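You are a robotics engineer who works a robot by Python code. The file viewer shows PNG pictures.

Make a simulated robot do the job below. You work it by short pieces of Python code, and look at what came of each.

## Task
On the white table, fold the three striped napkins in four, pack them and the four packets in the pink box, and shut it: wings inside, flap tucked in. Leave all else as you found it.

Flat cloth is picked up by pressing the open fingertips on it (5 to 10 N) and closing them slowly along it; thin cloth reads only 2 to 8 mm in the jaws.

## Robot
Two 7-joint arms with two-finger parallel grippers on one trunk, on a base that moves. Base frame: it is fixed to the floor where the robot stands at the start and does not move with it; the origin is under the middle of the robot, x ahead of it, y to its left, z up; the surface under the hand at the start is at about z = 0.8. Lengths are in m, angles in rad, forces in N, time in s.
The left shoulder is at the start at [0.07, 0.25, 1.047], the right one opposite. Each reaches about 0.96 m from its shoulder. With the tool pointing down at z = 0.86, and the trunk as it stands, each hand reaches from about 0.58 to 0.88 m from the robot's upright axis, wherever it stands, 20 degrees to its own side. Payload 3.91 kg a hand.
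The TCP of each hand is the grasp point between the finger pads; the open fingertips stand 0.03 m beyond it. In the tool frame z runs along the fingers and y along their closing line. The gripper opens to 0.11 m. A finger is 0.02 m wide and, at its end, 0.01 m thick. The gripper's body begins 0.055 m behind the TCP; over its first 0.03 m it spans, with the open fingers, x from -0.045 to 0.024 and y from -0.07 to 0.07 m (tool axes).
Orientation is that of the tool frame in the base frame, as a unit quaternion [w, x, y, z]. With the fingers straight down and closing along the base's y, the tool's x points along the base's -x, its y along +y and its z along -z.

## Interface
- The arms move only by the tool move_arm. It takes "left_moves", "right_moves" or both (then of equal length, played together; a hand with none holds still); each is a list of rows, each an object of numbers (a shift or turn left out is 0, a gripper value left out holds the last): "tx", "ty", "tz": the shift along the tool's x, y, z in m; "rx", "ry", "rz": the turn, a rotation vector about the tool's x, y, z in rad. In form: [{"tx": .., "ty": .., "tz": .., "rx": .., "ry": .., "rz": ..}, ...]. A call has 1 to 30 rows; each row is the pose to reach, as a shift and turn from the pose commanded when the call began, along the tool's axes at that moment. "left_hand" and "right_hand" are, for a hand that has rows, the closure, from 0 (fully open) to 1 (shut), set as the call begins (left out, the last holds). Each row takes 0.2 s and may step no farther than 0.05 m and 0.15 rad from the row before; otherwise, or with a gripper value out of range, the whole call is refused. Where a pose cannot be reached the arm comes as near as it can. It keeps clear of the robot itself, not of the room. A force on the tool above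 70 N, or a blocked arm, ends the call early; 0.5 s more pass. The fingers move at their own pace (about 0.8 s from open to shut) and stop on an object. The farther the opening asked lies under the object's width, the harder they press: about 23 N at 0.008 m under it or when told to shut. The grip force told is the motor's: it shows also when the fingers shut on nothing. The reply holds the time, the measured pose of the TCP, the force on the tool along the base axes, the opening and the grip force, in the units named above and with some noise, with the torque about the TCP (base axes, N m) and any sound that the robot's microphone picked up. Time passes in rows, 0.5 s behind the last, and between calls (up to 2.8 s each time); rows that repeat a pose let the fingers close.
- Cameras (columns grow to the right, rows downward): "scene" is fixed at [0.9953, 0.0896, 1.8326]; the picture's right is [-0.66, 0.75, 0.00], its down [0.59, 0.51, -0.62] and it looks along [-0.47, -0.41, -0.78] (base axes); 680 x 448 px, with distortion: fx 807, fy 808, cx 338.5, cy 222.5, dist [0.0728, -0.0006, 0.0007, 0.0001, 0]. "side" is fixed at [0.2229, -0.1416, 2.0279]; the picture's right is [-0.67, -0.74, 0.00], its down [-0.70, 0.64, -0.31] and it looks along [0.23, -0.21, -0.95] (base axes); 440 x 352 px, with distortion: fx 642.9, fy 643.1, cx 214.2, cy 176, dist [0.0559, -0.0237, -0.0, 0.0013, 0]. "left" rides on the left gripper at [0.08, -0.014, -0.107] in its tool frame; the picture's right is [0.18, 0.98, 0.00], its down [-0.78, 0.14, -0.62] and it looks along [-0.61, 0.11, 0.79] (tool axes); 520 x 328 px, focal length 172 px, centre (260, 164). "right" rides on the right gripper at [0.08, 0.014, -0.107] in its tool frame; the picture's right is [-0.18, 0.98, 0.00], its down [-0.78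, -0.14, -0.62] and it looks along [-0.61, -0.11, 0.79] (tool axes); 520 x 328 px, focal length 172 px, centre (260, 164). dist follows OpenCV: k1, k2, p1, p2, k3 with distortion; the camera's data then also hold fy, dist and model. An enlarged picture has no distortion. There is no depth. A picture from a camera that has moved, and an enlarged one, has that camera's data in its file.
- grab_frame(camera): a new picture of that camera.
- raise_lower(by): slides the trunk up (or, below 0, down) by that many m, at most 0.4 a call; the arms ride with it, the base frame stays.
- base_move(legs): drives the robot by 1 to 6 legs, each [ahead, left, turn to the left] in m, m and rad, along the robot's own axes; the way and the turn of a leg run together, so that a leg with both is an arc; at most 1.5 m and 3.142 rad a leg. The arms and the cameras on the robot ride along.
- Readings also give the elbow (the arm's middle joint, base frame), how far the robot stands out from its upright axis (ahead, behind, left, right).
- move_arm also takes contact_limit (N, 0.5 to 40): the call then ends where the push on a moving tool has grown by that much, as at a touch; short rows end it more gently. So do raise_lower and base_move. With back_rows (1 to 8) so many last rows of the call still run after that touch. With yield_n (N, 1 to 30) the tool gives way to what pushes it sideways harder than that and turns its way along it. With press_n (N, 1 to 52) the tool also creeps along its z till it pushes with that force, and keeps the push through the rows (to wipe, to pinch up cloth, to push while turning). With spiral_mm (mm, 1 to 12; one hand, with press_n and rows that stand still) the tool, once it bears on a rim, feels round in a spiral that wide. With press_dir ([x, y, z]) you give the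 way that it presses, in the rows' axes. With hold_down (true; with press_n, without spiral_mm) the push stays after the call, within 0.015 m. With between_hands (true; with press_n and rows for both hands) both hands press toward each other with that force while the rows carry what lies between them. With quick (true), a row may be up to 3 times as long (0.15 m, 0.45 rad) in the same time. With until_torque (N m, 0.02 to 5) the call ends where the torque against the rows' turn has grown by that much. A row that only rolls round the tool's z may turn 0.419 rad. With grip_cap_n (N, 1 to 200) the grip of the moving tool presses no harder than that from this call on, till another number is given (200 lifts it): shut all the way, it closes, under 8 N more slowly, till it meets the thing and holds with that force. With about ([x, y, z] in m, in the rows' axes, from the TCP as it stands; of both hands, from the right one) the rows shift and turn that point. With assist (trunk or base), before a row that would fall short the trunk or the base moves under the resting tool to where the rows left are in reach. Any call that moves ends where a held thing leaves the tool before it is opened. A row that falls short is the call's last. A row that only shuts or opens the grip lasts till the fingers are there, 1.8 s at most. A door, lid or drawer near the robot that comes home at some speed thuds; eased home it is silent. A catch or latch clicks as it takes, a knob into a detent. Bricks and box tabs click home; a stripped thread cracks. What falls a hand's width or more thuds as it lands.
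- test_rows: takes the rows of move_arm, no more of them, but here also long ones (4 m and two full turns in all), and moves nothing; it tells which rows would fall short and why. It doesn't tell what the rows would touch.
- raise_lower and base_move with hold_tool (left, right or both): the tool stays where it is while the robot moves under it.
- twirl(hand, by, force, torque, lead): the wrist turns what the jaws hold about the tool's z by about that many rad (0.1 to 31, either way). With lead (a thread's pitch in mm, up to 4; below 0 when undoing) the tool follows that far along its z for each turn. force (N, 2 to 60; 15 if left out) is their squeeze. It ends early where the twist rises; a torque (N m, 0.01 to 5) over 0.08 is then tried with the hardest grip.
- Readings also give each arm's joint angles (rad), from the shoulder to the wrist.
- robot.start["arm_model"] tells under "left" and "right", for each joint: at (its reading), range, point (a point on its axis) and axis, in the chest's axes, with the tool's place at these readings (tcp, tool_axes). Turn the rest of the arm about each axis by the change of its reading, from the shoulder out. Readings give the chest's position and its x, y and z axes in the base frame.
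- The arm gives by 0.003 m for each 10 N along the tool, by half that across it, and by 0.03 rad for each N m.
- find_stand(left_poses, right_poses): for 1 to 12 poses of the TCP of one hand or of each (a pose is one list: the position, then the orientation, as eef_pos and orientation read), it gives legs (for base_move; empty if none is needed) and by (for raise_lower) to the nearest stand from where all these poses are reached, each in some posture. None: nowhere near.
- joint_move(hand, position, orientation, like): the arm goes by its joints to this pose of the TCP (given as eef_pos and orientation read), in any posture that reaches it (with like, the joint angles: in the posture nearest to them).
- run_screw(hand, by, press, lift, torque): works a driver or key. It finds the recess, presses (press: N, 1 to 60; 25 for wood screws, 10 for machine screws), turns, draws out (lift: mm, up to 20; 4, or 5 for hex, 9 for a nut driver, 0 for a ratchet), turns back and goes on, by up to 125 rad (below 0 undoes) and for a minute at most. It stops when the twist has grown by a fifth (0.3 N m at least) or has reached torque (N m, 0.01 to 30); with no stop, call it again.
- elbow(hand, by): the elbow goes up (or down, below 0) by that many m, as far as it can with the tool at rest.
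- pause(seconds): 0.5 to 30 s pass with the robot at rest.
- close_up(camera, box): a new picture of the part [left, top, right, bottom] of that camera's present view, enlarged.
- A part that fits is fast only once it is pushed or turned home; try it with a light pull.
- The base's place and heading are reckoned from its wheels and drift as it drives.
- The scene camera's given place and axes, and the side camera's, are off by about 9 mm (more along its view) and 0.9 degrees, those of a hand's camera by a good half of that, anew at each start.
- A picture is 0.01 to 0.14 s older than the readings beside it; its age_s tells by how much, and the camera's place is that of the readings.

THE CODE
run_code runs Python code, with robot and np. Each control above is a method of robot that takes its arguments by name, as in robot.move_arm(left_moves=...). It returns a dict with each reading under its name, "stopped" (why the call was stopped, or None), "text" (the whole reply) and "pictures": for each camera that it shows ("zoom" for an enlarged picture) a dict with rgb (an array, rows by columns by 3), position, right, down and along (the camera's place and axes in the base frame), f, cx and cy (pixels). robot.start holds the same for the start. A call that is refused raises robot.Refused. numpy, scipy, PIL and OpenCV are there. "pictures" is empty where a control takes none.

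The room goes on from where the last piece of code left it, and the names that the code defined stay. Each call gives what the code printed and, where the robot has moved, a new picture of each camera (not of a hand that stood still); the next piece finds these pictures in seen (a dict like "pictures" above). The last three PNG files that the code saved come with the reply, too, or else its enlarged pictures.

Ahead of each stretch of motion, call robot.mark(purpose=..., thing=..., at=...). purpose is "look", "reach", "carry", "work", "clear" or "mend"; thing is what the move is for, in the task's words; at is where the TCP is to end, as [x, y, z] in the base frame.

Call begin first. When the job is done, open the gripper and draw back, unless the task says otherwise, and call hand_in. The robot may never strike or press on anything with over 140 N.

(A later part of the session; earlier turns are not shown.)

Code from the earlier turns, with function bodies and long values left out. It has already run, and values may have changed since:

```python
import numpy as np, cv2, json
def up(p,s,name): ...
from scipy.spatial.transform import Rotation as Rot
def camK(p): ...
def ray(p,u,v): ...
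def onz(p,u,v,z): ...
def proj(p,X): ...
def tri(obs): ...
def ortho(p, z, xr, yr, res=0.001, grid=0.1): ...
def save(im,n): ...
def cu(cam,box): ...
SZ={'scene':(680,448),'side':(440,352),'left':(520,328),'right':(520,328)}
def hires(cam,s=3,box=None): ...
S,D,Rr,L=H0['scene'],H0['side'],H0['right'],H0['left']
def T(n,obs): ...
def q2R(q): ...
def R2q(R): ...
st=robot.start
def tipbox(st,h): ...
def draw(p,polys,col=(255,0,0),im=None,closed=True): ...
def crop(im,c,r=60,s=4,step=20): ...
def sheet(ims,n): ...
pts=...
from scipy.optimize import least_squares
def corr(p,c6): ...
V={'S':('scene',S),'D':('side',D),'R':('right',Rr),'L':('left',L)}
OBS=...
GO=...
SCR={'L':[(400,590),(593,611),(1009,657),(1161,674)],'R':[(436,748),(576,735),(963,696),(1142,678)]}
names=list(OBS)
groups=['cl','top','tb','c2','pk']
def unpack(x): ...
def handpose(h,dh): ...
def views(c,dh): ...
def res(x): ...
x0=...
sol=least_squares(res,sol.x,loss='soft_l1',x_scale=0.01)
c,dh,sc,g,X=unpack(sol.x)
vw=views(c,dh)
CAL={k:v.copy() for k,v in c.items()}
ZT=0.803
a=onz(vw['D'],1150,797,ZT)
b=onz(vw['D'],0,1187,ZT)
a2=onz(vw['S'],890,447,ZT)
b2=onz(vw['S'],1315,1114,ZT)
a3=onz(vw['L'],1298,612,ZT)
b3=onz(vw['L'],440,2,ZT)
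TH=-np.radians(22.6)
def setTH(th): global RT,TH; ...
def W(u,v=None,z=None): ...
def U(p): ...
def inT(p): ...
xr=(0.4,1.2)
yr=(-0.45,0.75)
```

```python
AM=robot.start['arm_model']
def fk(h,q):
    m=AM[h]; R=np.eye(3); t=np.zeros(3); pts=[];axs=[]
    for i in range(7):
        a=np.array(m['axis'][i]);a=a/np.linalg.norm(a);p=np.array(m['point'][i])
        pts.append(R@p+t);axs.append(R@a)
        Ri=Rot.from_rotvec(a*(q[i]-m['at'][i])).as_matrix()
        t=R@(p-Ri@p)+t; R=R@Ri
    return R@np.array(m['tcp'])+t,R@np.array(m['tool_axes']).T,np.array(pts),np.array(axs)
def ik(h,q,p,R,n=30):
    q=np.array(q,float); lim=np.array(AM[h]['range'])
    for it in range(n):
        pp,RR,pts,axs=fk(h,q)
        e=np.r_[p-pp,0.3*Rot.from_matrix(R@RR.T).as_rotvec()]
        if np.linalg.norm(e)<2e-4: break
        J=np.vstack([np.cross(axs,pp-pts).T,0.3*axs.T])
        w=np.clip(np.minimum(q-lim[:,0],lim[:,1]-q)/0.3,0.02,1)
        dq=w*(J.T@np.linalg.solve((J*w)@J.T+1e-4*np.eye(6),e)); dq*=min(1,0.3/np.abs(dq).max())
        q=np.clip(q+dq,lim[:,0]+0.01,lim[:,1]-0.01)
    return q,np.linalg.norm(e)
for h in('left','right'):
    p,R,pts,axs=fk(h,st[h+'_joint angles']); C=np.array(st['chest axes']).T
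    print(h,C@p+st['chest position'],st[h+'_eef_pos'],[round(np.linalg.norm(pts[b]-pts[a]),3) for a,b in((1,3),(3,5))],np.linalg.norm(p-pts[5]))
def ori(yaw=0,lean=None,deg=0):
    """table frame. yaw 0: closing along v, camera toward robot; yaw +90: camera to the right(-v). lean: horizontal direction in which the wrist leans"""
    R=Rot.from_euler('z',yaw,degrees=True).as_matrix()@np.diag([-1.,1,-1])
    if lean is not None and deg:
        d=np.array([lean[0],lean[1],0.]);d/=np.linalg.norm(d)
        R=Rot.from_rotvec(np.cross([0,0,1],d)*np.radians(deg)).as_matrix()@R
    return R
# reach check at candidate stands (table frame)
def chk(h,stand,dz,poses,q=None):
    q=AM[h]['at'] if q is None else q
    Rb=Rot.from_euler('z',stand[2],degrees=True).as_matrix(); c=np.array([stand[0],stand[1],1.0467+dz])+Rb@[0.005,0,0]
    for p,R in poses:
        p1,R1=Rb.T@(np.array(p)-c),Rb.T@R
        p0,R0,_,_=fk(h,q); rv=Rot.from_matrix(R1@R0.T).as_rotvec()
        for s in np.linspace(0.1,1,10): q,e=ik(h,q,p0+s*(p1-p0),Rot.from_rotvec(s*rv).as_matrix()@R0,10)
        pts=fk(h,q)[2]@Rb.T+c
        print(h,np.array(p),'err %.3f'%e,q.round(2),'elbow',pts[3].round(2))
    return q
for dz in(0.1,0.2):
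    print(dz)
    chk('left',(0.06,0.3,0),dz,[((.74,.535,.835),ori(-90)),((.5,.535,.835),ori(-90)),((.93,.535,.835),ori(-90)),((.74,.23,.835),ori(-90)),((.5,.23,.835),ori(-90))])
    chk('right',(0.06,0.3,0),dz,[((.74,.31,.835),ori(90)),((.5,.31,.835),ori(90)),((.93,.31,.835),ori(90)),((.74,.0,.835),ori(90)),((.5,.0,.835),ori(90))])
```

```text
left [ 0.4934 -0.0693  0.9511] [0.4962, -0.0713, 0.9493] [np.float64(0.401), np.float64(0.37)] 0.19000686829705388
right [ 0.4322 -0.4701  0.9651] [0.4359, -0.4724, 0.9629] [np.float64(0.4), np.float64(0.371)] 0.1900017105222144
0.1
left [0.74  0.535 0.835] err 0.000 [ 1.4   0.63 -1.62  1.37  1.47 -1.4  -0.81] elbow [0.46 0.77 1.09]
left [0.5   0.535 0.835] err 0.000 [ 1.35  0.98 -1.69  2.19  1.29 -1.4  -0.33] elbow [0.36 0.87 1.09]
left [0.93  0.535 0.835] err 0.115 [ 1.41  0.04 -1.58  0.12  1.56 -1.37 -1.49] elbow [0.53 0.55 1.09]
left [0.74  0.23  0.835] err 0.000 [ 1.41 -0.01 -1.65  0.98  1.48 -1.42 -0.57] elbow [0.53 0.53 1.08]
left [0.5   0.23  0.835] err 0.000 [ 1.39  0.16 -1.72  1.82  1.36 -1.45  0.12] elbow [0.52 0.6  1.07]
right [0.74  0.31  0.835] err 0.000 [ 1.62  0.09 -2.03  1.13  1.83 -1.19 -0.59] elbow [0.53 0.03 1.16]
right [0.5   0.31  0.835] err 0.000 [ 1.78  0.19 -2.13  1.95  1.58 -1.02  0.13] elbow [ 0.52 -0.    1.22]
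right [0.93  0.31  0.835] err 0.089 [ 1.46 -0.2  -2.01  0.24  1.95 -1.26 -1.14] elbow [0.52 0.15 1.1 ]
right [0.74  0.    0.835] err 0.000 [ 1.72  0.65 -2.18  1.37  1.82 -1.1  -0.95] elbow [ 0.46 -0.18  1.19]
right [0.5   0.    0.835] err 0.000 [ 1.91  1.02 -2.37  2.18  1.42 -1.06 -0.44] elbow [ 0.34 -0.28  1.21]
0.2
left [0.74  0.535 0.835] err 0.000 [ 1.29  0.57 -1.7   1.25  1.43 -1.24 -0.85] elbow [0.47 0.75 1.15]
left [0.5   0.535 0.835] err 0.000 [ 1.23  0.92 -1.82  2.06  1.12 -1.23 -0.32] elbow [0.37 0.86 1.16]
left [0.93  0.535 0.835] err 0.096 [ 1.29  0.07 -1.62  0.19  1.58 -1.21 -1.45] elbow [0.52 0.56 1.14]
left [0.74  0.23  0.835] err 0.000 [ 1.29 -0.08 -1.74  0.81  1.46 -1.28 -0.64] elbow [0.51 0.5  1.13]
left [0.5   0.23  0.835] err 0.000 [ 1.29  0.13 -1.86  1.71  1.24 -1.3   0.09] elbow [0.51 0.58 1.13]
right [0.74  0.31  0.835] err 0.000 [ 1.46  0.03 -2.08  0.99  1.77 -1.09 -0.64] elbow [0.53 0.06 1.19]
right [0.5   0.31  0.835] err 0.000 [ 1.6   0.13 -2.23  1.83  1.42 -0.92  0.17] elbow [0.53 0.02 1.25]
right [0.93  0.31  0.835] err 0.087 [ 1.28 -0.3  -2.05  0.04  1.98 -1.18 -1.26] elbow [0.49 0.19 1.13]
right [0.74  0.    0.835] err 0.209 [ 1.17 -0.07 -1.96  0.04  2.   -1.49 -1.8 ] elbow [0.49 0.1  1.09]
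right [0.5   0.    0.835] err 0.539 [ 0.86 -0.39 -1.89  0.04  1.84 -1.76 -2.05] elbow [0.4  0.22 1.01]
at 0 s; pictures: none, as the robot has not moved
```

```python
from scipy.interpolate import PchipInterpolator
from scipy.spatial.transform import Slerp
OFF=np.zeros(3)   # table frame = RT.T@told + OFF
def W(p): return RT@(np.array(p,float)-OFF)
def U(p): return RT.T@np.array(p,float)+OFF
def inT(p):
    q=dict(p); q['position']=U(p['position'])
    for k in('right','down','along'): q[k]=RT.T@np.array(p[k])
    return q
st=dict(robot.start); LOG=[]
def upd(r,show=True):
    global st
    st.update({k:v for k,v in r.items() if k!='pictures'}); LOG.append(r['text'])
    if show: rep(r)
    return r
def pose(h): return U(st[h+'_eef_pos']),RT.T@q2R(st[h+'_orientation'])
def tip(h): p,R=pose(h); return p+0.03*R[:,2]
def rep(r):
    keys=[k+':' for k in r if k not in('text','stopped')]
    extra=[l for l in r['text'].split('\n') if not any(l.startswith(k) for k in keys)]
    print('t=%.1f'%st['time_s'],'stopped:',r['stopped'],extra,{k:v for k,v in r.items() if k not in robot.start})
    for h in('left','right'):
        p,R=pose(h)
        print(' ',h[0].upper(),'tip',tip(h),'z',R[:,2].round(2),'F',(RT.T@np.array(st[h+'_force'])).round(1),'w',st[h+'_gripper_width'],'g',st[h+'_gripper_force'],'elb',U(st[h+'_elbow']).round(2),'q',np.round(st[h+'_joint angles'],2))
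def base():
    x,y,a=st['robot x, y, heading']; p=U([x,y,0]); return p[0],p[1],np.degrees(a-TH)
def TP(t,R): return (np.array(t,float)-0.03*R[:,2],R)     # pose from fingertip point
def plan(wps,v=0.04,w=0.13,ease=2,n=None,start=None):
    hs=list(wps); m=len(wps[hs[0]]); s=np.linspace(0,m,40*m+1); P={};RR={}
    full={h:[(start[h] if start else pose(h))]+list(wps[h]) for h in hs}
    seg=np.max([[max(np.linalg.norm(np.array(b[0])-a[0])/v,Rot.from_matrix(b[1]@a[1].T).magnitude()/w,1e-3) for a,b in zip(full[h][:-1],full[h][1:])] for h in hs],0)
    kn=np.r_[0,np.cumsum(seg)]; s=np.linspace(0,kn[-1],600); fp={};fr={};c=0
    for h in hs:
        fp[h]=PchipInterpolator(kn,np.array([p for p,R in full[h]])); fr[h]=Slerp(kn,Rot.from_matrix([R for p,R in full[h]]))
        r=fr[h](s); c=np.maximum(c,np.maximum(np.linalg.norm(np.diff(fp[h](s),axis=0),axis=1)/v,(r[1:]*r[:-1].inv()).magnitude()/w))
    c=np.r_[0,np.cumsum(c+1e-9)]
    def prof(N): i=np.arange(N); return np.minimum(1,np.minimum(i+1,N-i)/(ease+1))
    N=1
    while prof(N).sum()<c[-1]-1e-6: N+=1
    if n: N=max(N,n)
    pr=np.cumsum(prof(N)); ss=np.clip(np.interp(pr/pr[-1]*c[-1],c,s),0,kn[-1])
    return {h:list(zip(fp[h](ss),fr[h](ss).as_matrix())) for h in hs}
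def torows(h,ps,p0=None):
    p0,R0=pose(h) if p0 is None else p0; rows=[]
    for p,R in ps:
        d=R0.T@(p-p0); r=Rot.from_matrix(R0.T@R).as_rotvec()
        rows.append(dict(zip(('tx','ty','tz','rx','ry','rz'),map(float,np.r_[d,r]))))
    return rows
def run(pl,lh=None,rh=None,show=True,**kw):
    N=len(next(iter(pl.values()))); k=int(np.ceil(N/30)); cuts=np.linspace(0,N,k+1).astype(int)
    for a,b in zip(cuts[:-1],cuts[1:]):
        args={h+'_moves':torows(h,pl[h][a:b]) for h in pl}
        if lh is not None: args['left_hand']=float(lh)
        if rh is not None: args['right_hand']=float(rh)
        r=upd(robot.move_arm(**args,**kw),show)
        if r['stopped']: break
    return r
def test(pl):
    N=len(next(iter(pl.values()))); idx=np.unique(np.linspace(0,N-1,min(N,30)).round().astype(int))
    r=robot.test_rows(**{h+'_moves':torows(h,[pl[h][i] for i in idx]) for h in pl}); print(N,'rows;',r['text'])
def clo(w): return float(np.clip(1-w/0.11,0,1))
def mark(purpose,thing,at): robot.mark(purpose=purpose,thing=thing,at=[float(x) for x in W(at)])
# obstacles: lid with wings and flap as a point cloud
def lidcloud():
    P=[(0.691,v,z) for v in np.linspace(-.324,-.091,20) for z in np.linspace(.88,1.11,20)]
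    for sg,v0 in((1,-.091),(-1,-.324)):
        for a in np.linspace(0,1,7):
            P+=[(0.691,v0+sg*.068*a,z) for z in np.linspace(.885+.06*a*a,1.047-.028*a,10)]
    P+=[(u,v,.881) for u in np.linspace(.518,.69,15) for v in(-.079,-.335)]+[(.518,v,.881) for v in np.linspace(-.335,-.079,20)]
    return np.array(P)
OBST=lidcloud()
def segd(P,a,b):
    t=np.clip((P-a)@(b-a)/((b-a)@(b-a)),0,1); return np.linalg.norm(P-a-t[:,None]*(b-a),axis=1)
def boxd(P,lo,hi): return np.linalg.norm(np.maximum(0,np.maximum(np.array(lo)-P,P-np.array(hi))),axis=1)
def handd(h,P,p,R,w=0.11):
    Q=(P-p)@R; cy=-.014 if h=='left' else .014
    return np.min([boxd(Q,(-.01,-w/2-.015,-.055),(.01,w/2+.015,.03)),boxd(Q,(-.027,-.07,-.105),(.027,.07,-.05)),boxd(Q,(-.048,-.025,-.105),(0,.025,-.06)),
        segd(Q,np.array([0,0,-.135]),np.array([0,0,-.19]))-.052,segd(Q,np.array([.092,cy,-.122]),np.array([.03,0,-.15]))-.012,np.linalg.norm(Q-[.09,cy,-.12],axis=1)-.027],0)
def sim(h,poses,stand=None,q=None,cz=None,w=0.11,every=1,quiet=False):
    stand=base() if stand is None else stand; q=st[h+'_joint angles'] if q is None else q
    cz=st['chest position'][2] if cz is None else cz
    Rb=Rot.from_euler('z',stand[2],degrees=True).as_matrix(); c=np.array([stand[0],stand[1],cz])+Rb@[0.007,-0.004,0]
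    for i,(p,R) in enumerate(poses):
        p1,R1=Rb.T@(np.array(p)-c),Rb.T@R
        p0,R0,_,_=fk(h,q); rv=Rot.from_matrix(R1@R0.T).as_rotvec()
        for s in np.linspace(0,1,int(max(np.linalg.norm(p1-p0)/.03,np.linalg.norm(rv)/.15))+2)[1:]: q,e=ik(h,q,p0+s*(p1-p0),Rot.from_rotvec(s*rv).as_matrix()@R0,10)
        pts=fk(h,q)[2]@Rb.T+c
        da=min(segd(OBST,pts[3],pts[5]).min()-.048,segd(OBST,pts[1],pts[3]).min()-.06); dh=handd(h,OBST,p,R,w).min()
        if not quiet and(i%every==0 or i==len(poses)-1): print(h[0],(p+.03*R[:,2]).round(3),'err %.3f arm %.3f hand %.3f'%(e,da,dh),q.round(2),'elb',pts[3].round(2))
    return q
S1=(0.11,0.33,0);cz=1.18
RL=ori(-90,(0,1),10);RRt=ori(-90,(0,1),22)
q=sim('right',[TP((.56,.04,.95),RRt),TP((.74,.01,.805),RRt),TP((.69,.01,.89),RRt),TP((.62,.01,.91),RRt),TP((.51,.01,.81),RRt),TP((.5,-.005,.805),ori(0,(-1,0),30)),TP((.5,.23,.805),ori(0,(-1,0),30)),TP((.74,.31,.805),ori(90)),TP((.51,.31,.805),ori(90)),TP((.5,.3,.805),ori(0,(-1,0),30)),TP((.5,.54,.805),ori(0,(-1,0),30))],S1,cz=cz,w=.035)
q=sim('left',[TP((.56,.26,.95),RL),TP((.74,.225,.805),RL),TP((.51,.225,.81),RL),TP((.6,-.005,.805),ori(0)),TP((.6,.23,.805),ori(0)),TP((.74,.535,.805),ori(-90)),TP((.51,.535,.805),ori(-90)),TP((.6,.3,.805),ori(0)),TP((.6,.54,.805),ori(0))],S1,cz=cz,w=.035)
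```

```text
r [0.56 0.04 0.95] err 0.000 arm 0.176 hand 0.093 [ 2.09  0.77 -2.27  2.22  1.59 -1.48  2.89] elb [ 0.45 -0.19  1.32]
r [0.74  0.01  0.805] err 0.000 arm 0.027 hand 0.042 [ 1.73  0.56 -2.29  1.53  1.5  -1.25  2.55] elb [ 0.53 -0.12  1.22]
r [0.69 0.01 0.89] err 0.000 arm 0.080 hand 0.022 [ 1.91  0.67 -2.29  1.79  1.54 -1.36  2.61] elb [ 0.49 -0.16  1.28]
r [0.62 0.01 0.91] err 0.000 arm 0.117 hand 0.038 [ 2.    0.77 -2.31  2.03  1.51 -1.41  2.74] elb [ 0.46 -0.19  1.29]
r [0.51 0.01 0.81] err 0.000 arm 0.150 hand 0.084 [ 1.6   0.93 -2.16  2.26  1.14 -1.51  2.99] elb [ 0.44 -0.23  1.18]
r [ 0.5   -0.005  0.805] err 0.000 arm 0.139 hand 0.036 [ 1.75  1.33 -2.56  2.48  0.3  -1.01  1.62] elb [ 0.29 -0.31  1.18]
r [0.5   0.23  0.805] err 0.000 arm 0.100 hand 0.242 [ 1.63  0.3  -2.35  2.4   0.59 -1.39  2.38] elb [ 0.57 -0.03  1.19]
r [0.74  0.31  0.805] err 0.000 arm 0.187 hand 0.219 [ 1.8   0.05 -2.39  1.37  2.07 -0.87 -0.54] elb [0.58 0.07 1.26]
r [0.51  0.31  0.805] err 0.000 arm 0.289 hand 0.282 [ 2.04 -0.1  -2.51  2.07  1.66 -0.51  0.3 ] elb [0.54 0.13 1.35]
r [0.5   0.3   0.805] err 0.000 arm 0.177 hand 0.311 [ 1.72  0.02 -2.33  2.29  0.76 -1.32  2.52] elb [0.58 0.08 1.23]
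r [0.5   0.54  0.805] err 0.000 arm 0.278 hand 0.538 [ 1.54 -0.39 -2.05  1.7   1.03 -1.42  2.26] elb [0.55 0.25 1.16]
l [0.56 0.26 0.95] err 0.000 arm 0.329 hand 0.274 [ 1.49  0.28 -1.53  1.94  1.49 -1.44  0.09] elb [0.57 0.67 1.15]
l [0.74  0.225 0.805] err 0.000 arm 0.242 hand 0.222 [ 1.32  0.07 -1.61  1.2   1.43 -1.27 -0.44] elb [0.57 0.59 1.08]
l [0.51  0.225 0.81 ] err 0.000 arm 0.291 hand 0.265 [ 1.28  0.17 -1.72  1.91  1.2  -1.31  0.21] elb [0.56 0.63 1.07]
l [ 0.6   -0.005  0.805] err 0.115 arm 0.047 hand 0.006 [ 1.21 -0.39 -1.57  0.81  1.22 -1.49  1.36] elb [0.52 0.41 1.05]
l [0.6   0.23  0.805] err 0.000 arm 0.221 hand 0.194 [ 1.21  0.1  -1.57  1.6   1.22 -1.55  1.51] elb [0.56 0.6  1.04]
l [0.74  0.535 0.805] err 0.000 arm 0.512 hand 0.508 [ 1.35  0.66 -1.66  1.55  1.4  -1.35 -0.66] elb [0.5  0.81 1.11]
l [0.51  0.535 0.805] err 0.000 arm 0.539 hand 0.533 [ 1.28  0.93 -1.75  2.27  1.17 -1.38 -0.18] elb [0.43 0.89 1.1 ]
l [0.6   0.3   0.805] err 0.000 arm 0.288 hand 0.261 [ 1.16  0.27 -1.52  1.75  1.18 -1.58  1.47] elb [0.54 0.67 1.03]
l [0.6   0.54  0.805] err 0.000 arm 0.522 hand 0.497 [ 1.15  0.86 -1.49  2.01  1.22 -1.47  1.16] elb [0.44 0.87 1.07]
at 0 s; pictures: none, as the robot has not moved
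```

```python
for S1,cz in(((0.06,0.21,0),1.2),((0.05,0.2,10),1.2)):
    print(S1)
    q=sim('right',[TP((.56,.04,.95),RRt),TP((.74,.01,.805),RRt),TP((.69,.01,.89),RRt),TP((.62,.01,.91),RRt),TP((.51,.01,.81),RRt),TP((.5,-.005,.805),ori(0,(-1,0),25)),TP((.5,.23,.805),ori(0,(-1,0),25))],S1,cz=cz,w=.035)
    q=sim('left',[TP((.56,.26,.95),RL),TP((.74,.225,.805),RL),TP((.51,.225,.81),RL),TP((.6,-.005,.805),ori(0)),TP((.6,.23,.805),ori(0))],S1,cz=cz,w=.035)
```

```text
(0.06, 0.21, 0)
r [0.56 0.04 0.95] err 0.000 arm 0.173 hand 0.093 [ 1.99  0.41 -2.2   1.97  1.72 -1.4   2.97] elb [ 0.48 -0.18  1.34]
r [0.74  0.01  0.805] err 0.000 arm 0.023 hand 0.042 [ 1.62  0.26 -2.24  1.24  1.62 -1.28  2.54] elb [ 0.52 -0.13  1.21]
r [0.69 0.01 0.89] err 0.000 arm 0.075 hand 0.022 [ 1.81  0.36 -2.22  1.53  1.65 -1.36  2.66] elb [ 0.5  -0.17  1.28]
r [0.62 0.01 0.91] err 0.000 arm 0.112 hand 0.038 [ 1.89  0.43 -2.23  1.79  1.64 -1.37  2.83] elb [ 0.49 -0.2   1.31]
r [0.51 0.01 0.81] err 0.000 arm 0.115 hand 0.084 [ 1.17  0.64 -1.64  2.03  1.09 -1.82  2.99] elb [ 0.44 -0.27  1.07]
r [ 0.5   -0.005  0.805] err 0.000 arm 0.134 hand 0.029 [ 1.59  0.82 -2.31  2.34  0.55 -1.15  1.88] elb [ 0.42 -0.32  1.19]
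r [0.5   0.23  0.805] err 0.000 arm 0.108 hand 0.241 [ 1.44  0.17 -2.04  2.06  0.81 -1.41  2.09] elb [ 0.53 -0.09  1.14]
l [0.56 0.26 0.95] err 0.000 arm 0.329 hand 0.274 [ 1.45  0.58 -1.53  1.98  1.5  -1.42 -0.17] elb [0.48 0.66 1.16]
l [0.74  0.225 0.805] err 0.000 arm 0.242 hand 0.222 [ 1.29  0.27 -1.58  1.18  1.46 -1.25 -0.66] elb [0.51 0.54 1.09]
l [0.51  0.225 0.81 ] err 0.000 arm 0.291 hand 0.265 [ 1.24  0.49 -1.69  1.98  1.2  -1.27 -0.04] elb [0.48 0.63 1.08]
l [ 0.6   -0.005  0.805] err 0.000 arm 0.045 hand 0.006 [ 1.16 -0.23 -1.51  1.09  1.15 -1.52  1.31] elb [0.49 0.35 1.05]
l [0.6   0.23  0.805] err 0.000 arm 0.221 hand 0.194 [ 1.14  0.36 -1.49  1.67  1.17 -1.54  1.29] elb [0.48 0.58 1.04]
(0.05, 0.2, 10)
r [0.56 0.04 0.95] err 0.002 arm 0.188 hand 0.093 [ 2.22  0.43 -2.52  2.07  1.84 -1.16  2.99] elb [ 0.49 -0.14  1.41]
r [0.74  0.01  0.805] err 0.000 arm 0.036 hand 0.042 [ 1.77  0.39 -2.5   1.38  1.76 -1.12  2.62] elb [ 0.56 -0.11  1.26]
r [0.69 0.01 0.89] err 0.000 arm 0.086 hand 0.022 [ 1.98  0.47 -2.5   1.66  1.77 -1.19  2.72] elb [ 0.53 -0.14  1.33]
r [0.62 0.01 0.91] err 0.000 arm 0.117 hand 0.038 [ 2.07  0.51 -2.51  1.91  1.73 -1.2   2.88] elb [ 0.51 -0.16  1.36]
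r [0.51 0.01 0.81] err 0.000 arm 0.098 hand 0.084 [ 0.92  0.82 -1.37  2.12  1.   -1.93  2.99] elb [ 0.44 -0.27  1.03]
r [ 0.5   -0.005  0.805] err 0.000 arm 0.132 hand 0.029 [ 1.26  1.12 -1.99  2.41  0.48 -1.29  1.75] elb [ 0.4  -0.35  1.14]
r [0.5   0.23  0.805] err 0.000 arm 0.096 hand 0.241 [ 1.21  0.4  -1.82  2.13  0.68 -1.61  2.  ] elb [ 0.53 -0.11  1.07]
l [0.56 0.26 0.95] err 0.000 arm 0.329 hand 0.274 [ 1.45  0.37 -1.53  1.81  1.52 -1.43 -0.31] elb [0.43 0.65 1.16]
l [0.74  0.225 0.805] err 0.000 arm 0.242 hand 0.222 [ 1.29 -0.01 -1.58  0.9   1.49 -1.28 -0.84] elb [0.46 0.5  1.09]
l [0.51  0.225 0.81 ] err 0.000 arm 0.291 hand 0.265 [ 1.26  0.3  -1.7   1.83  1.26 -1.27 -0.19] elb [0.43 0.62 1.08]
l [ 0.6   -0.005  0.805] err 0.046 arm 0.038 hand 0.006 [ 1.18 -0.39 -1.57  0.87  1.19 -1.48  1.16] elb [0.44 0.35 1.06]
l [0.6   0.23  0.805] err 0.000 arm 0.221 hand 0.194 [ 1.2   0.15 -1.55  1.49  1.21 -1.5   1.17] elb [0.44 0.56 1.06]
at 0 s; pictures: none, as the robot has not moved
```

```python
def leg_to(u,v,deg=0):
    bu,bv,bd=base(); a=np.radians(deg-bd)
    d=Rot.from_euler('z',-np.radians(bd)-a/2).as_matrix()[:2,:2]@np.array([u-bu,v-bv])/np.sinc(a/2/np.pi)
    return [float(d[0]),float(d[1]),float(a)]
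print(base(),leg_to(0.06,0.40))
mark('reach','red striped napkin',(0.556,0.33,1.08))
r=upd(robot.raise_lower(by=0.13))
r=upd(robot.base_move(legs=[leg_to(0.06,0.40)]))
print(base(),st['chest position'],st['stands out'])
```

```text
(np.float64(-0.00340656929995182), np.float64(0.0032396428205321904), np.float64(22.54270422048692)) [0.14063808690290722, 0.3791554642830054, -0.3934444109507185]
t=2.2 stopped: None [] {}
  L tip [0.4861 0.1254 1.0481] z [-0.  0. -1.] F [ 0.1 -0.1  0.2] w 0.11 g 0.0 elb [0.31 0.45 1.23] q [ 1.69  0.17 -1.46  1.7   1.7  -1.68  1.56]
  R tip [ 0.5843 -0.2687  1.0622] z [-0.01 -0.   -1.  ] F [-0.3  0.1  0. ] w 0.11 g 0.0 elb [ 0.36 -0.55  1.21] q [ 2.45  1.47 -2.2   2.04  1.76 -1.76  0.55]
t=5.3 stopped: None [] {}
  L tip [0.562  0.3419 1.0491] z [-0.  0. -1.] F [-0.1 -0.1 -0.2] w 0.11 g 0.0 elb [0.52 0.71 1.23] q [ 1.69  0.17 -1.46  1.7   1.7  -1.68  1.56]
  R tip [ 0.5116 -0.061   1.0627] z [-0.01  0.   -1.  ] F [0.1 0.1 0.2] w 0.11 g 0.1 elb [ 0.2  -0.24  1.21] q [ 2.45  1.47 -2.2   2.04  1.76 -1.76  0.55]
(np.float64(0.06424698269221993), np.float64(0.401739287616914), np.float64(1.572448918698791)) [0.2158, 0.3416, 1.1765] [0.55, 0.29, 0.35, 0.72]
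at 5 s; pictures: scene, right, left, side
```

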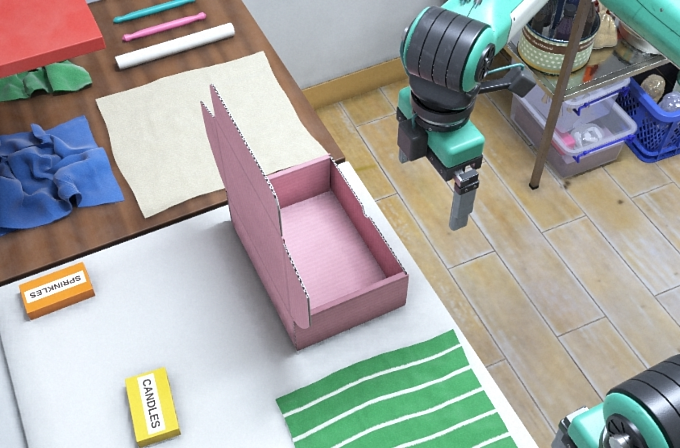

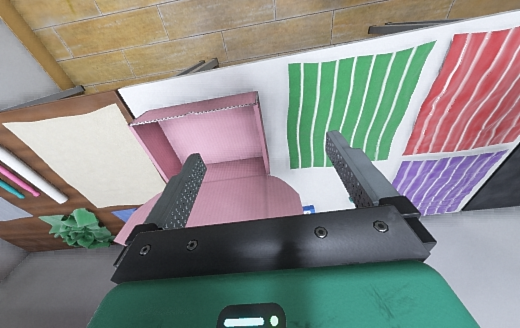

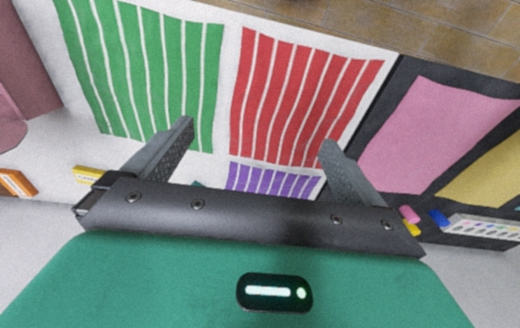

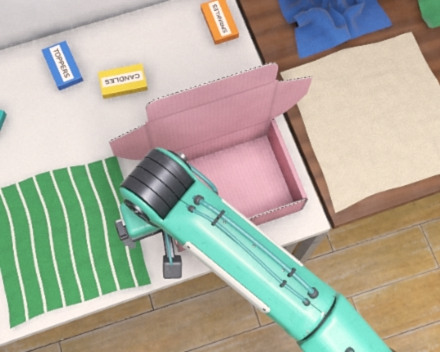

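```python
TH0=TH
def fixT(p):   # fixed cameras live in the true frame
    q=dict(p); R0=Rot.from_euler('z',TH0).as_matrix()
    for k in('position','right','down','along'): q[k]=R0.T@np.array(p[k])
    return q
def cal(cam,p): q=corr(p,CAL[cam]); return fixT(q) if cam in('scene','side') else inT(q)
def look(cam,s=3,box=None): return cal(cam,hires(cam,s,box))
L1=look('left');R1=look('right');D1=look('side',2.5)
xr=(0.42,1.12);yr=(-0.45,0.7)
save(np.vstack([ortho(p,0.805,xr,yr,0.001) for p in(L1,R1)]),'a.png')
save(L1['rgb'],'b.png');save(R1['rgb'],'c.png')
```

```text
at 5 s; pictures: a.png, b.png, c.png
```

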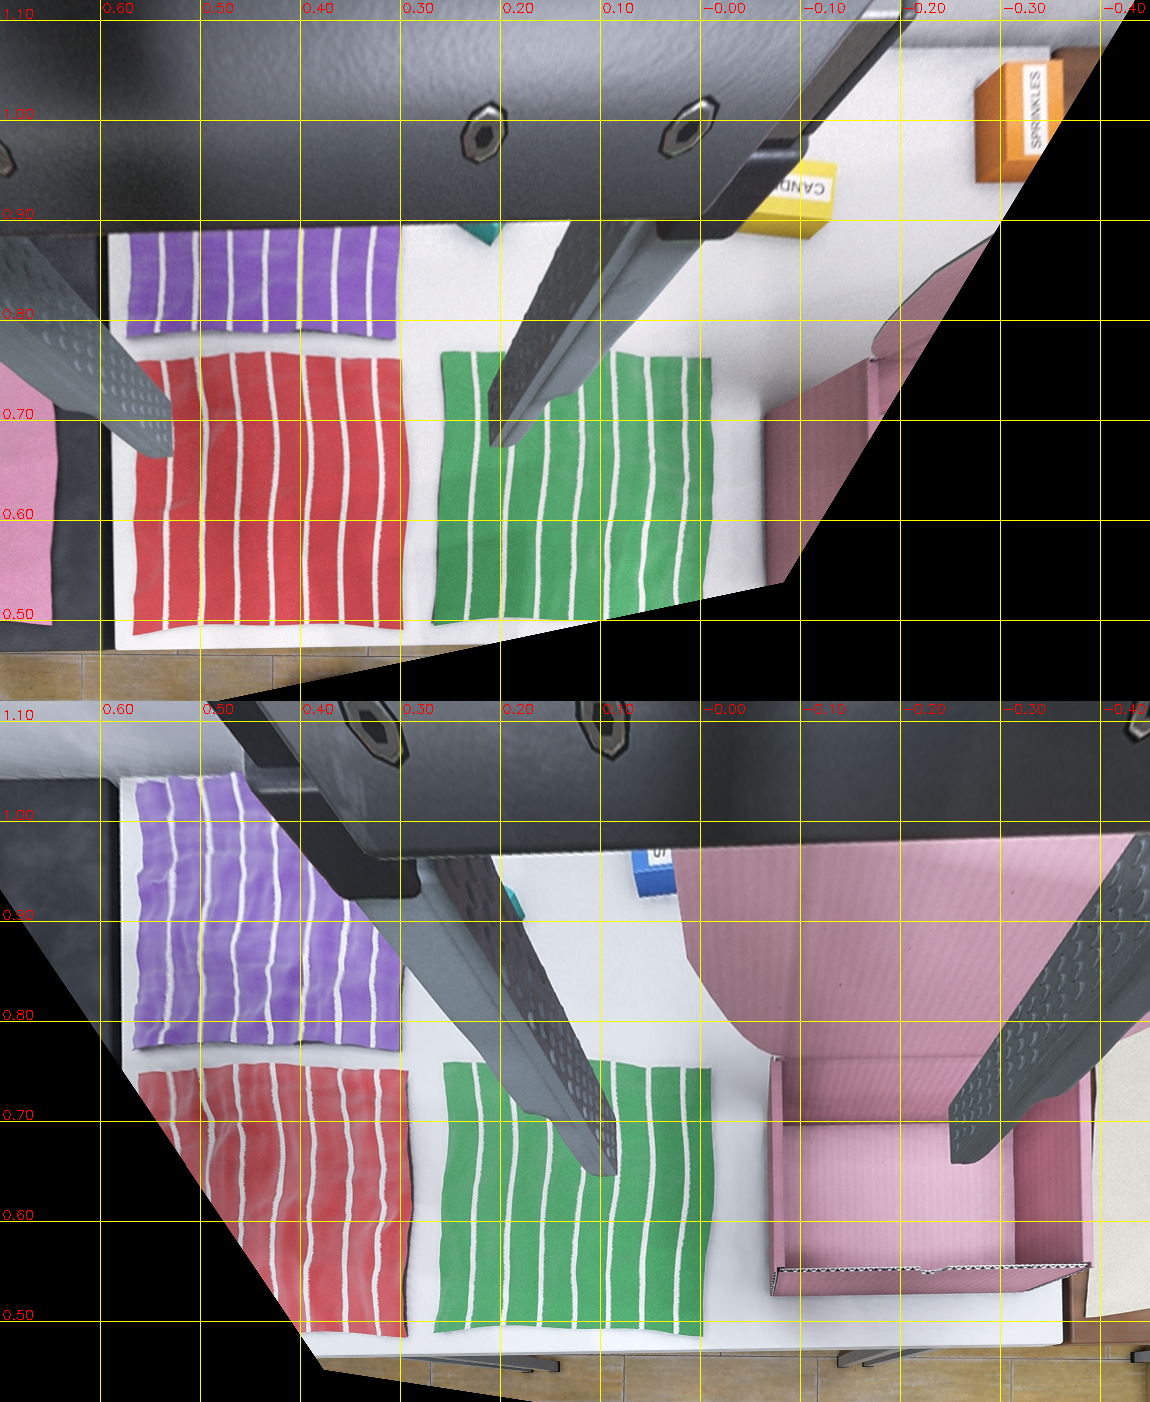

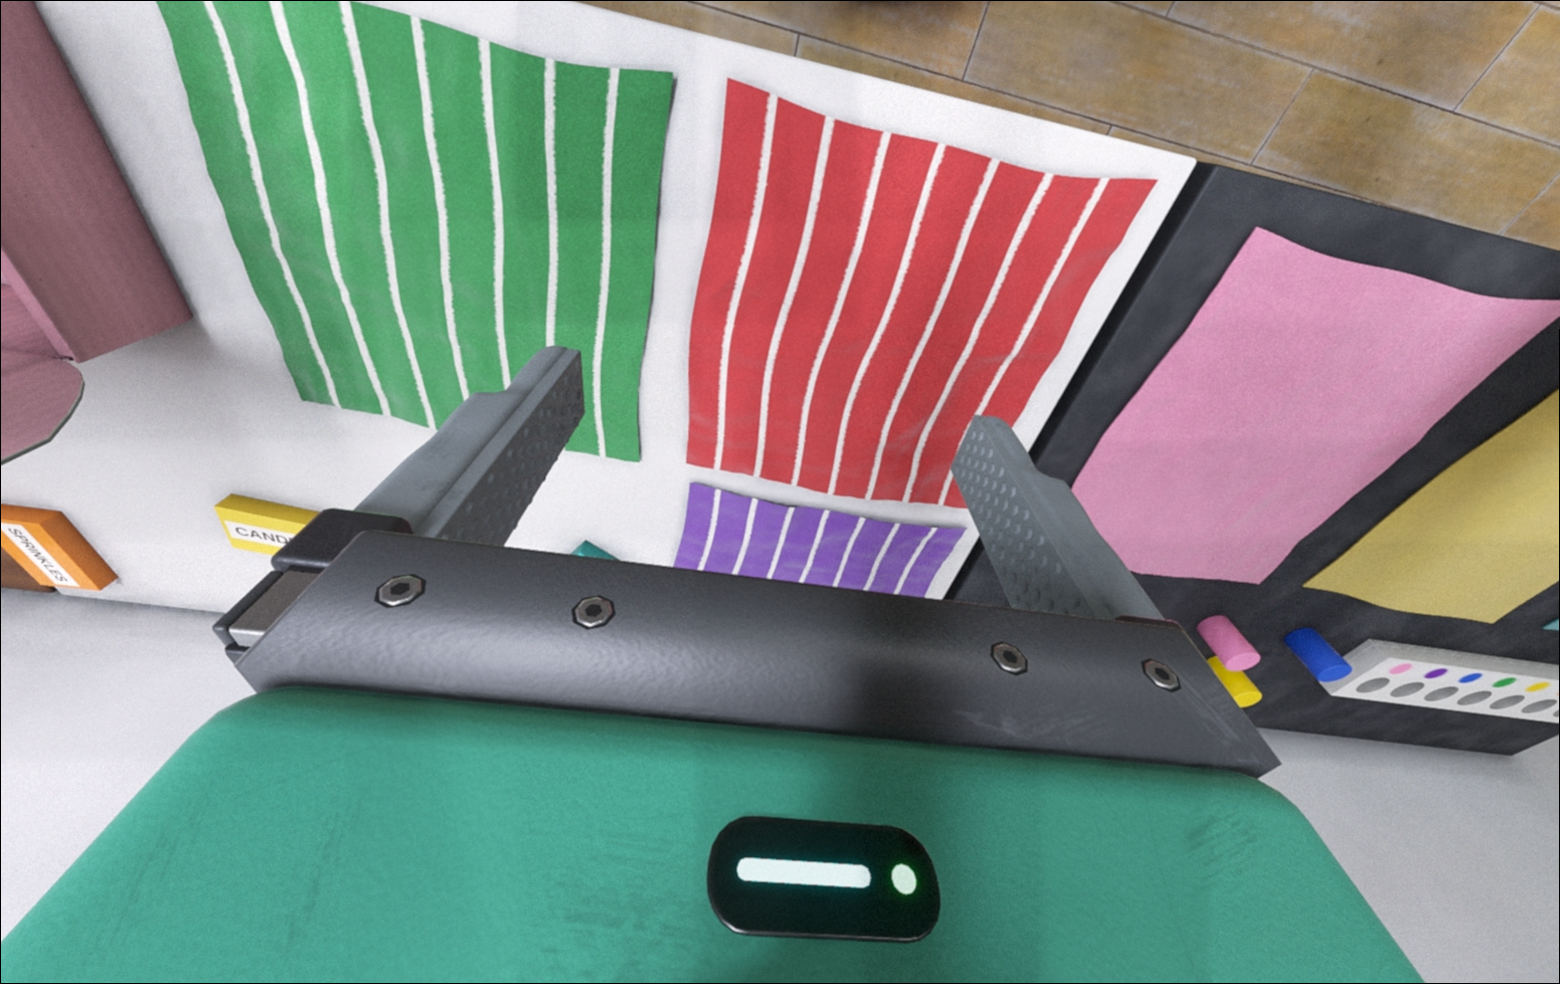

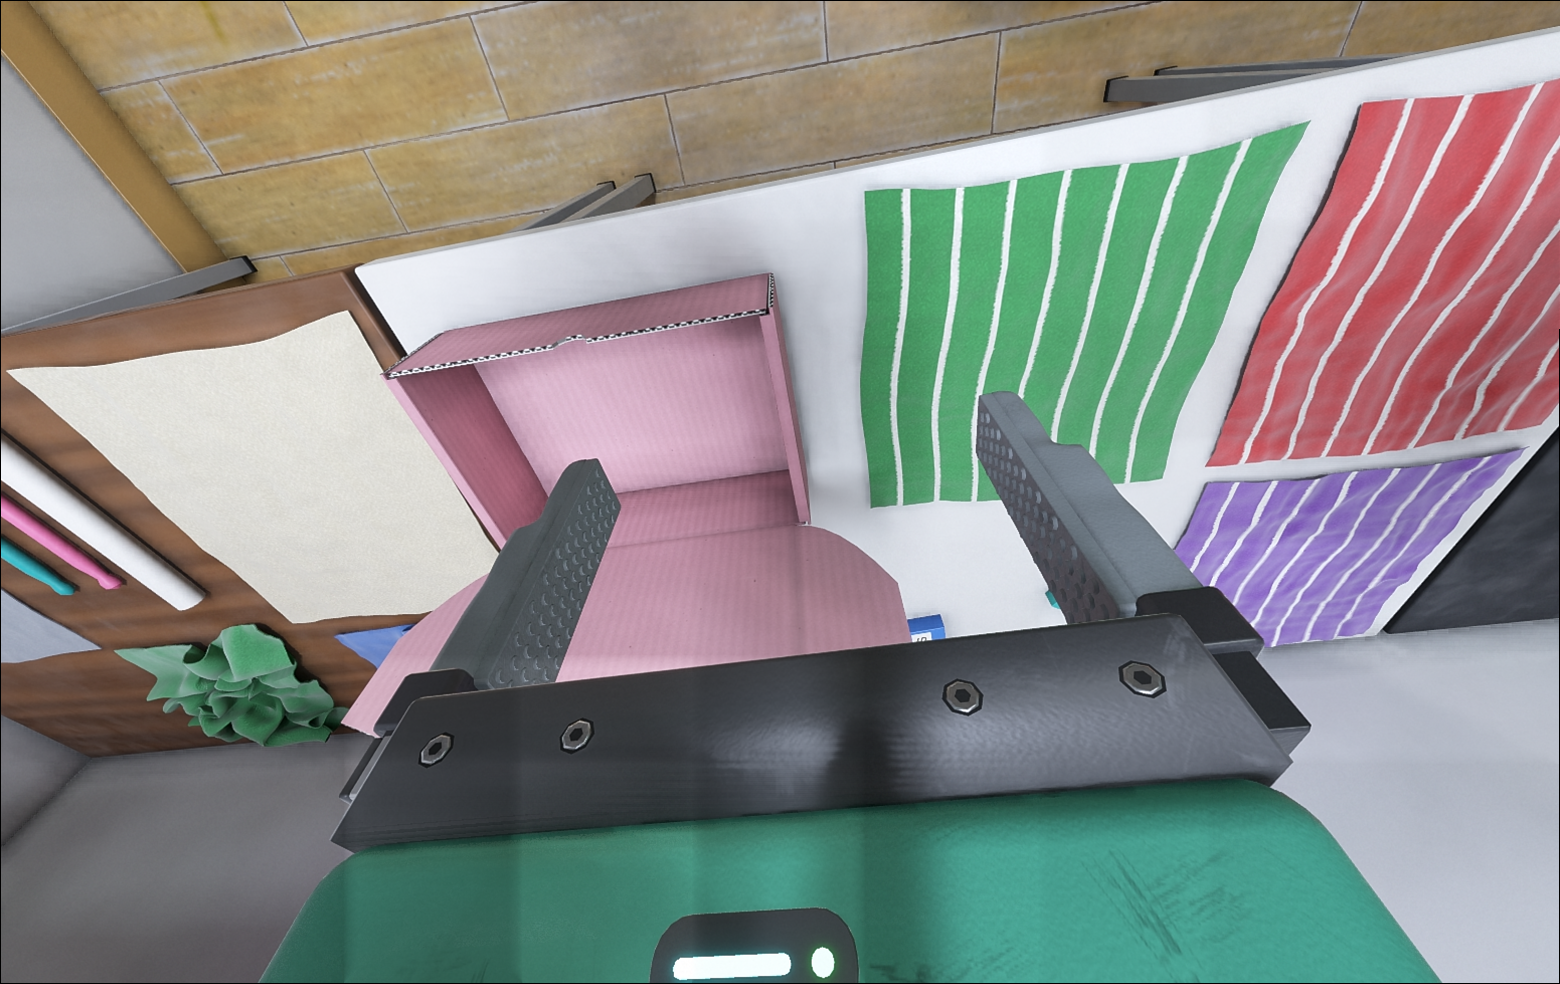

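```python
R0=ori(0)
pl=plan({'left':[TP((0.72,0.315,0.95),R0),TP((0.739,0.314,0.855),R0)],'right':[TP((0.508,0.24,0.95),R0),TP((0.508,0.309,0.855),R0)]})
test(pl)
sim('right',pl['right'],every=4);sim('left',pl['left'],every=4)
mark('reach','red striped napkin',(0.739,0.314,0.885))
r=run(pl,lh=clo(0.036),rh=clo(0.036))
L2=look('left',2);R2=look('right',2)
xr=(0.42,0.9);yr=(0.1,0.62)
save(np.hstack([ortho(p,0.805,xr,yr,0.0007,0.05) for p in(L2,R2)]),'a.png')
save(np.vstack([L2['rgb'],R2['rgb']]),'b.png')
```

```text
14 rows; every row is in reach
r [ 0.511 -0.049  1.062] err 0.000 arm 0.203 hand 0.138 [ 2.44  1.46 -2.2   2.06  1.77 -1.74  0.58] elb [ 0.2  -0.24  1.22]
r [0.509 0.084 1.036] err 0.000 arm 0.243 hand 0.175 [ 2.33  1.18 -2.21  2.22  1.84 -1.48  0.94] elb [ 0.28 -0.21  1.29]
r [0.508 0.216 0.968] err 0.000 arm 0.261 hand 0.231 [ 2.12  0.79 -2.18  2.25  1.76 -1.19  1.33] elb [ 0.41 -0.11  1.32]
r [0.508 0.303 0.866] err 0.000 arm 0.211 hand 0.300 [ 1.89  0.49 -2.2   2.14  1.56 -1.02  1.59] elb [ 0.5  -0.01  1.28]
r [0.508 0.309 0.855] err 0.000 arm 0.205 hand 0.305 [ 1.86  0.47 -2.21  2.13  1.54 -1.01  1.61] elb [ 0.5  -0.    1.27]
l [0.57  0.34  1.049] err 0.000 arm 0.409 hand 0.315 [ 1.68  0.16 -1.47  1.67  1.7  -1.69  1.53] elb [0.52 0.71 1.22]
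l [0.648 0.326 1.027] err 0.000 arm 0.371 hand 0.281 [ 1.65  0.08 -1.5   1.4   1.64 -1.66  1.32] elb [0.53 0.67 1.21]
l [0.711 0.316 0.966] err 0.000 arm 0.330 hand 0.269 [ 1.58 -0.01 -1.56  1.14  1.57 -1.59  1.12] elb [0.53 0.64 1.18]
l [0.738 0.314 0.866] err 0.000 arm 0.299 hand 0.268 [ 1.45 -0.07 -1.63  0.97  1.5  -1.46  1.01] elb [0.53 0.62 1.13]
l [0.739 0.314 0.855] err 0.000 arm 0.297 hand 0.268 [ 1.43 -0.07 -1.64  0.95  1.49 -1.45  1.01] elb [0.53 0.61 1.12]
t=9.3 stopped: None [] {"left joints allow a turn about the tool's z of": [4.014, -1.92], "right joints allow a turn about the tool's z of": [1.396, -4.538]}
  L tip [0.7388 0.3153 0.8561] z [ 0. -0. -1.] F [0.3 0.2 0.1] w 0.036 g 0.2 elb [0.52 0.62 1.12] q [ 1.44 -0.06 -1.63  0.97  1.49 -1.45  1.02]
  R tip [0.5072 0.3104 0.8562] z [ 0.  0. -1.] F [ 0.   0.  -0.1] w 0.0364 g 0.1 elb [ 0.5  -0.01  1.26] q [ 1.84  0.49 -2.16  2.14  1.52 -1.06  1.61]
at 9 s; pictures: scene, right, left, side, a.png, b.png
```

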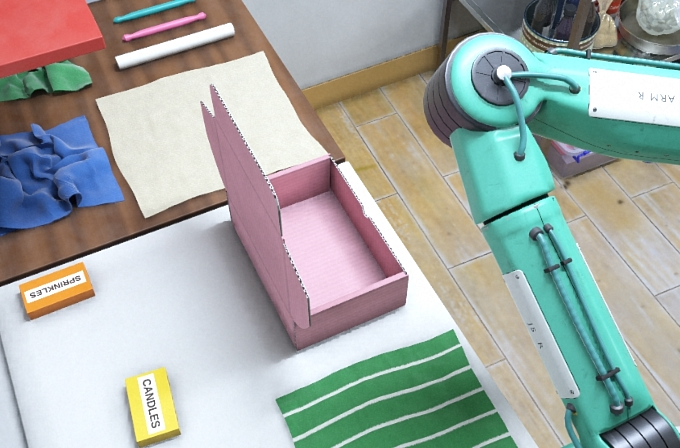

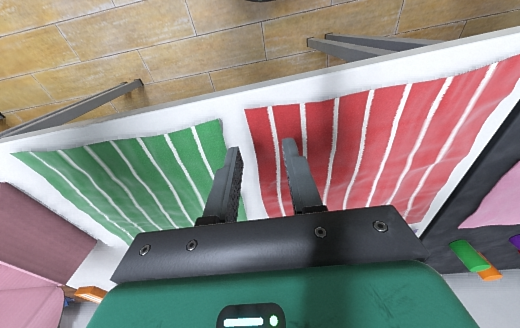

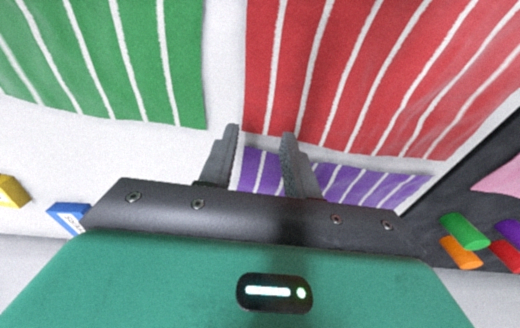

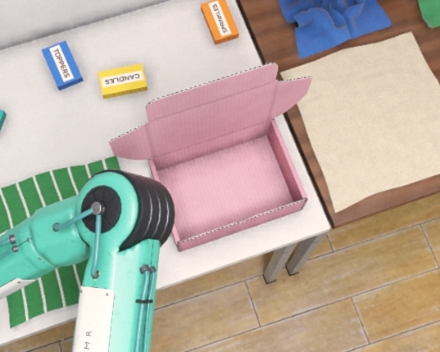

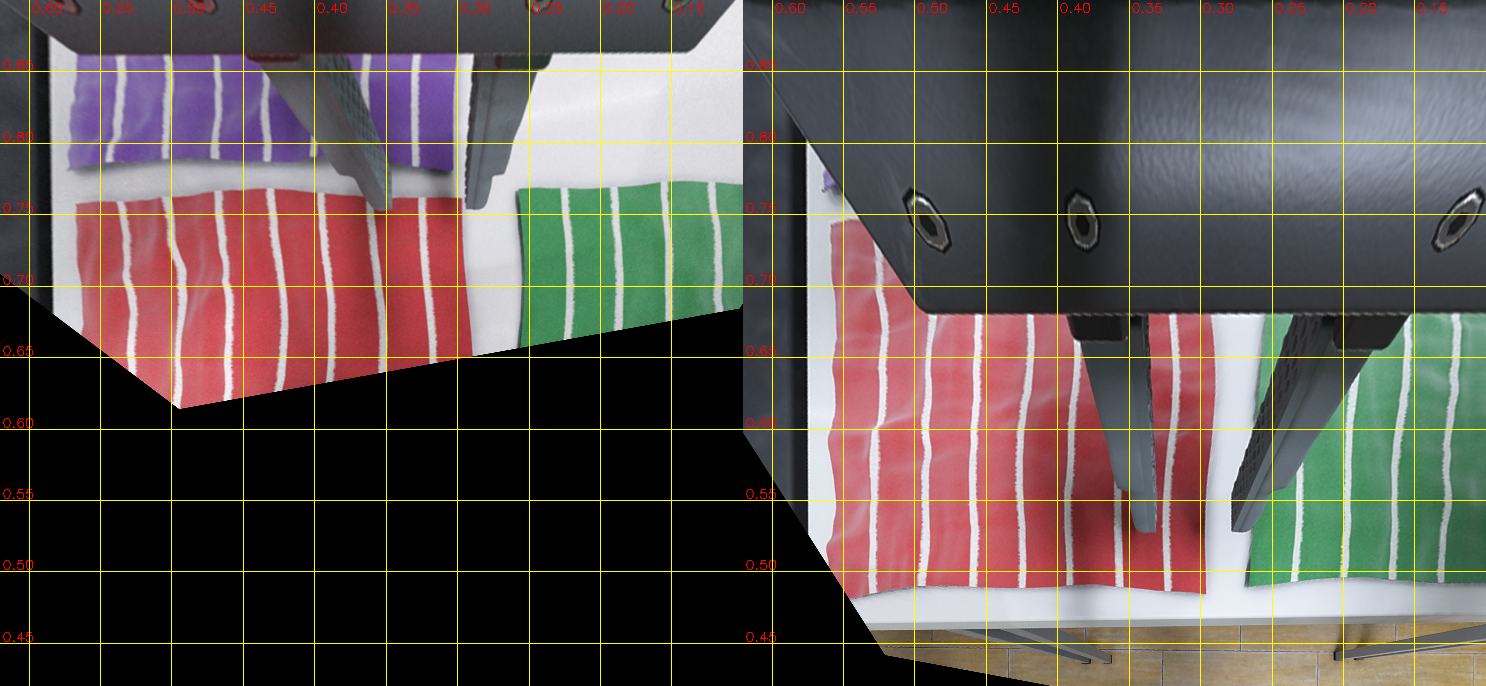

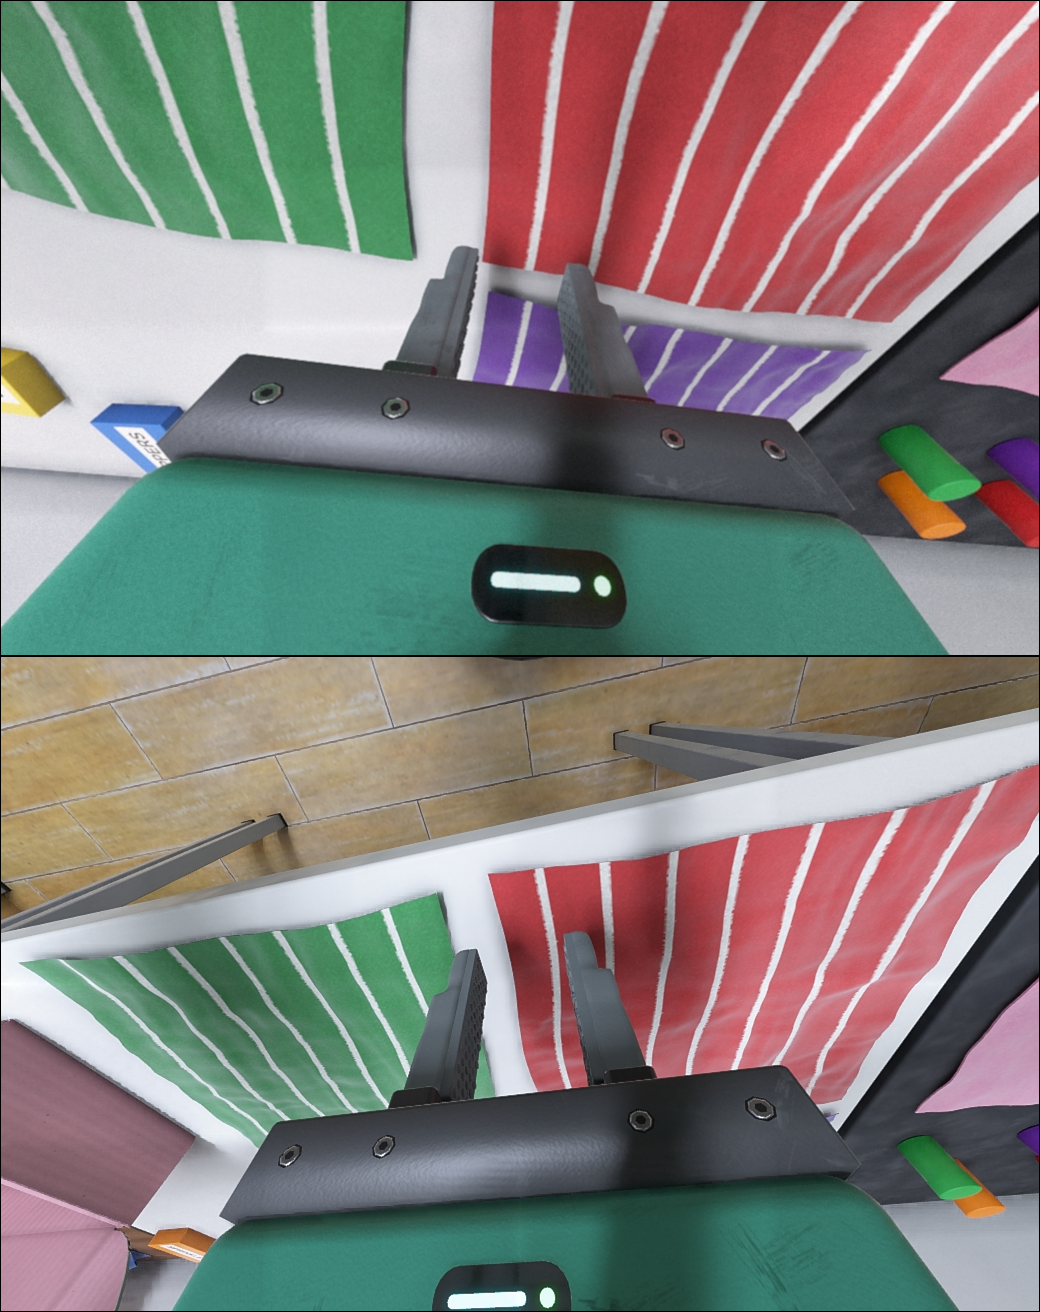

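```python
mark('reach','red striped napkin',(0.742,0.3125,0.835))
pl=plan({'left':[TP((0.742,0.3125,0.811),R0)],'right':[TP((0.505,0.312,0.811),R0)]},v=0.03,ease=1)
r=run(pl)
still=lambda n:[{'tx':0.0}]*n
r=upd(robot.move_arm(left_moves=still(5),right_moves=still(5),press_n=7))
print(r['text'])
def jaws(cam,s=4):
    box={'left':[190,80,330,190],'right':[190,90,330,200]}[cam]
    return cal(cam,cu(cam,box))
def jawpic(n='a.png'): save(np.hstack([jaws('left')['rgb'],jaws('right')['rgb']]),n)
jawpic()
```

```text
t=10.4 stopped: None [] {"left joints allow a turn about the tool's z of": [3.84, -2.094], "right joints allow a turn about the tool's z of": [1.396, -4.538]}
  L tip [0.7414 0.3131 0.8107] z [ 0.  0. -1.] F [0.3 0.2 0.4] w 0.036 g 0.0 elb [0.52 0.61 1.1 ] q [ 1.38 -0.09 -1.65  0.89  1.45 -1.4   0.97]
  R tip [0.5052 0.3118 0.8105] z [-0.  0. -1.] F [-0.1 -0.   0.3] w 0.0364 g 0.0 elb [ 0.51 -0.    1.23] q [ 1.75  0.46 -2.2   2.1   1.42 -1.01  1.66]
t=11.6 stopped: None [] {'left_mean force': [0.22, 0.04, 2.5], 'right_mean force': [0.17, 0.09, 0.21], "left joints allow a turn about the tool's z of": [3.84, -2.094], "right joints allow a turn about the tool's z of": [1.396, -4.538]}
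  L tip [0.7415 0.3125 0.8037] z [ 0.  0. -1.] F [ 0.7 -0.9  7.7] w 0.036 g 0.1 elb [0.52 0.6  1.09] q [ 1.36 -0.1  -1.65  0.88  1.44 -1.39  0.97]
  R tip [0.5044 0.3117 0.8008] z [ 0.  0. -1.] F [0.1 0.  4.6] w 0.0364 g 0.0 elb [0.51 0.   1.22] q [ 1.73  0.46 -2.21  2.09  1.4  -1.    1.66]
time_s: 11.6
left_eef_pos: [0.8045, 0.0036, 0.8337]
left_orientation: [0.002, 0.199, 0.98, 0.0]
left_force: [0.3, -1.1, 7.7]
left_mean force: [0.22, 0.04, 2.5]
left_wrist_torque: [0.11, -0.09, -0.02]
left_gripper_width: 0.036
left_gripper_force: 0.1
left_joint angles: [1.363, -0.099, -1.651, 0.88, 1.442, -1.391, 0.969]
left_elbow: [0.7078, 0.358, 1.0939]
right_eef_pos: [0.5854, 0.0938, 0.8308]
right_orientation: [0.001, 0.199, 0.98, 0.002]
right_force: [0.1, 0.0, 4.6]
right_mean force: [0.17, 0.09, 0.21]
right_wrist_torque: [0.07, 0.02, 0.0]
right_gripper_width: 0.0364
right_gripper_force: 0.0
right_joint angles: [1.73, 0.456, -2.211, 2.086, 1.4, -1.005, 1.665]
right_elbow: [0.4689, -0.195, 1.2239]
left joints allow a turn about the tool's z of: [3.84, -2.094]
right joints allow a turn about the tool's z of: [1.396, -4.538]
trunk travel left (down, up): [-0.612, 0.328]
robot x, y, heading: [0.2137, 0.3462, -0.367]
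stands out: [0.73, 0.29, 0.31, 0.5]
chest position: [0.2166, 0.3428, 1.1767]
chest axes: [[0.9328, -0.3605, -0.0035], [0.3605, 0.9328, 0.0009], [0.003, -0.0021, 1.0]]
at 12 s; pictures: scene, right, left, side, a.png
```

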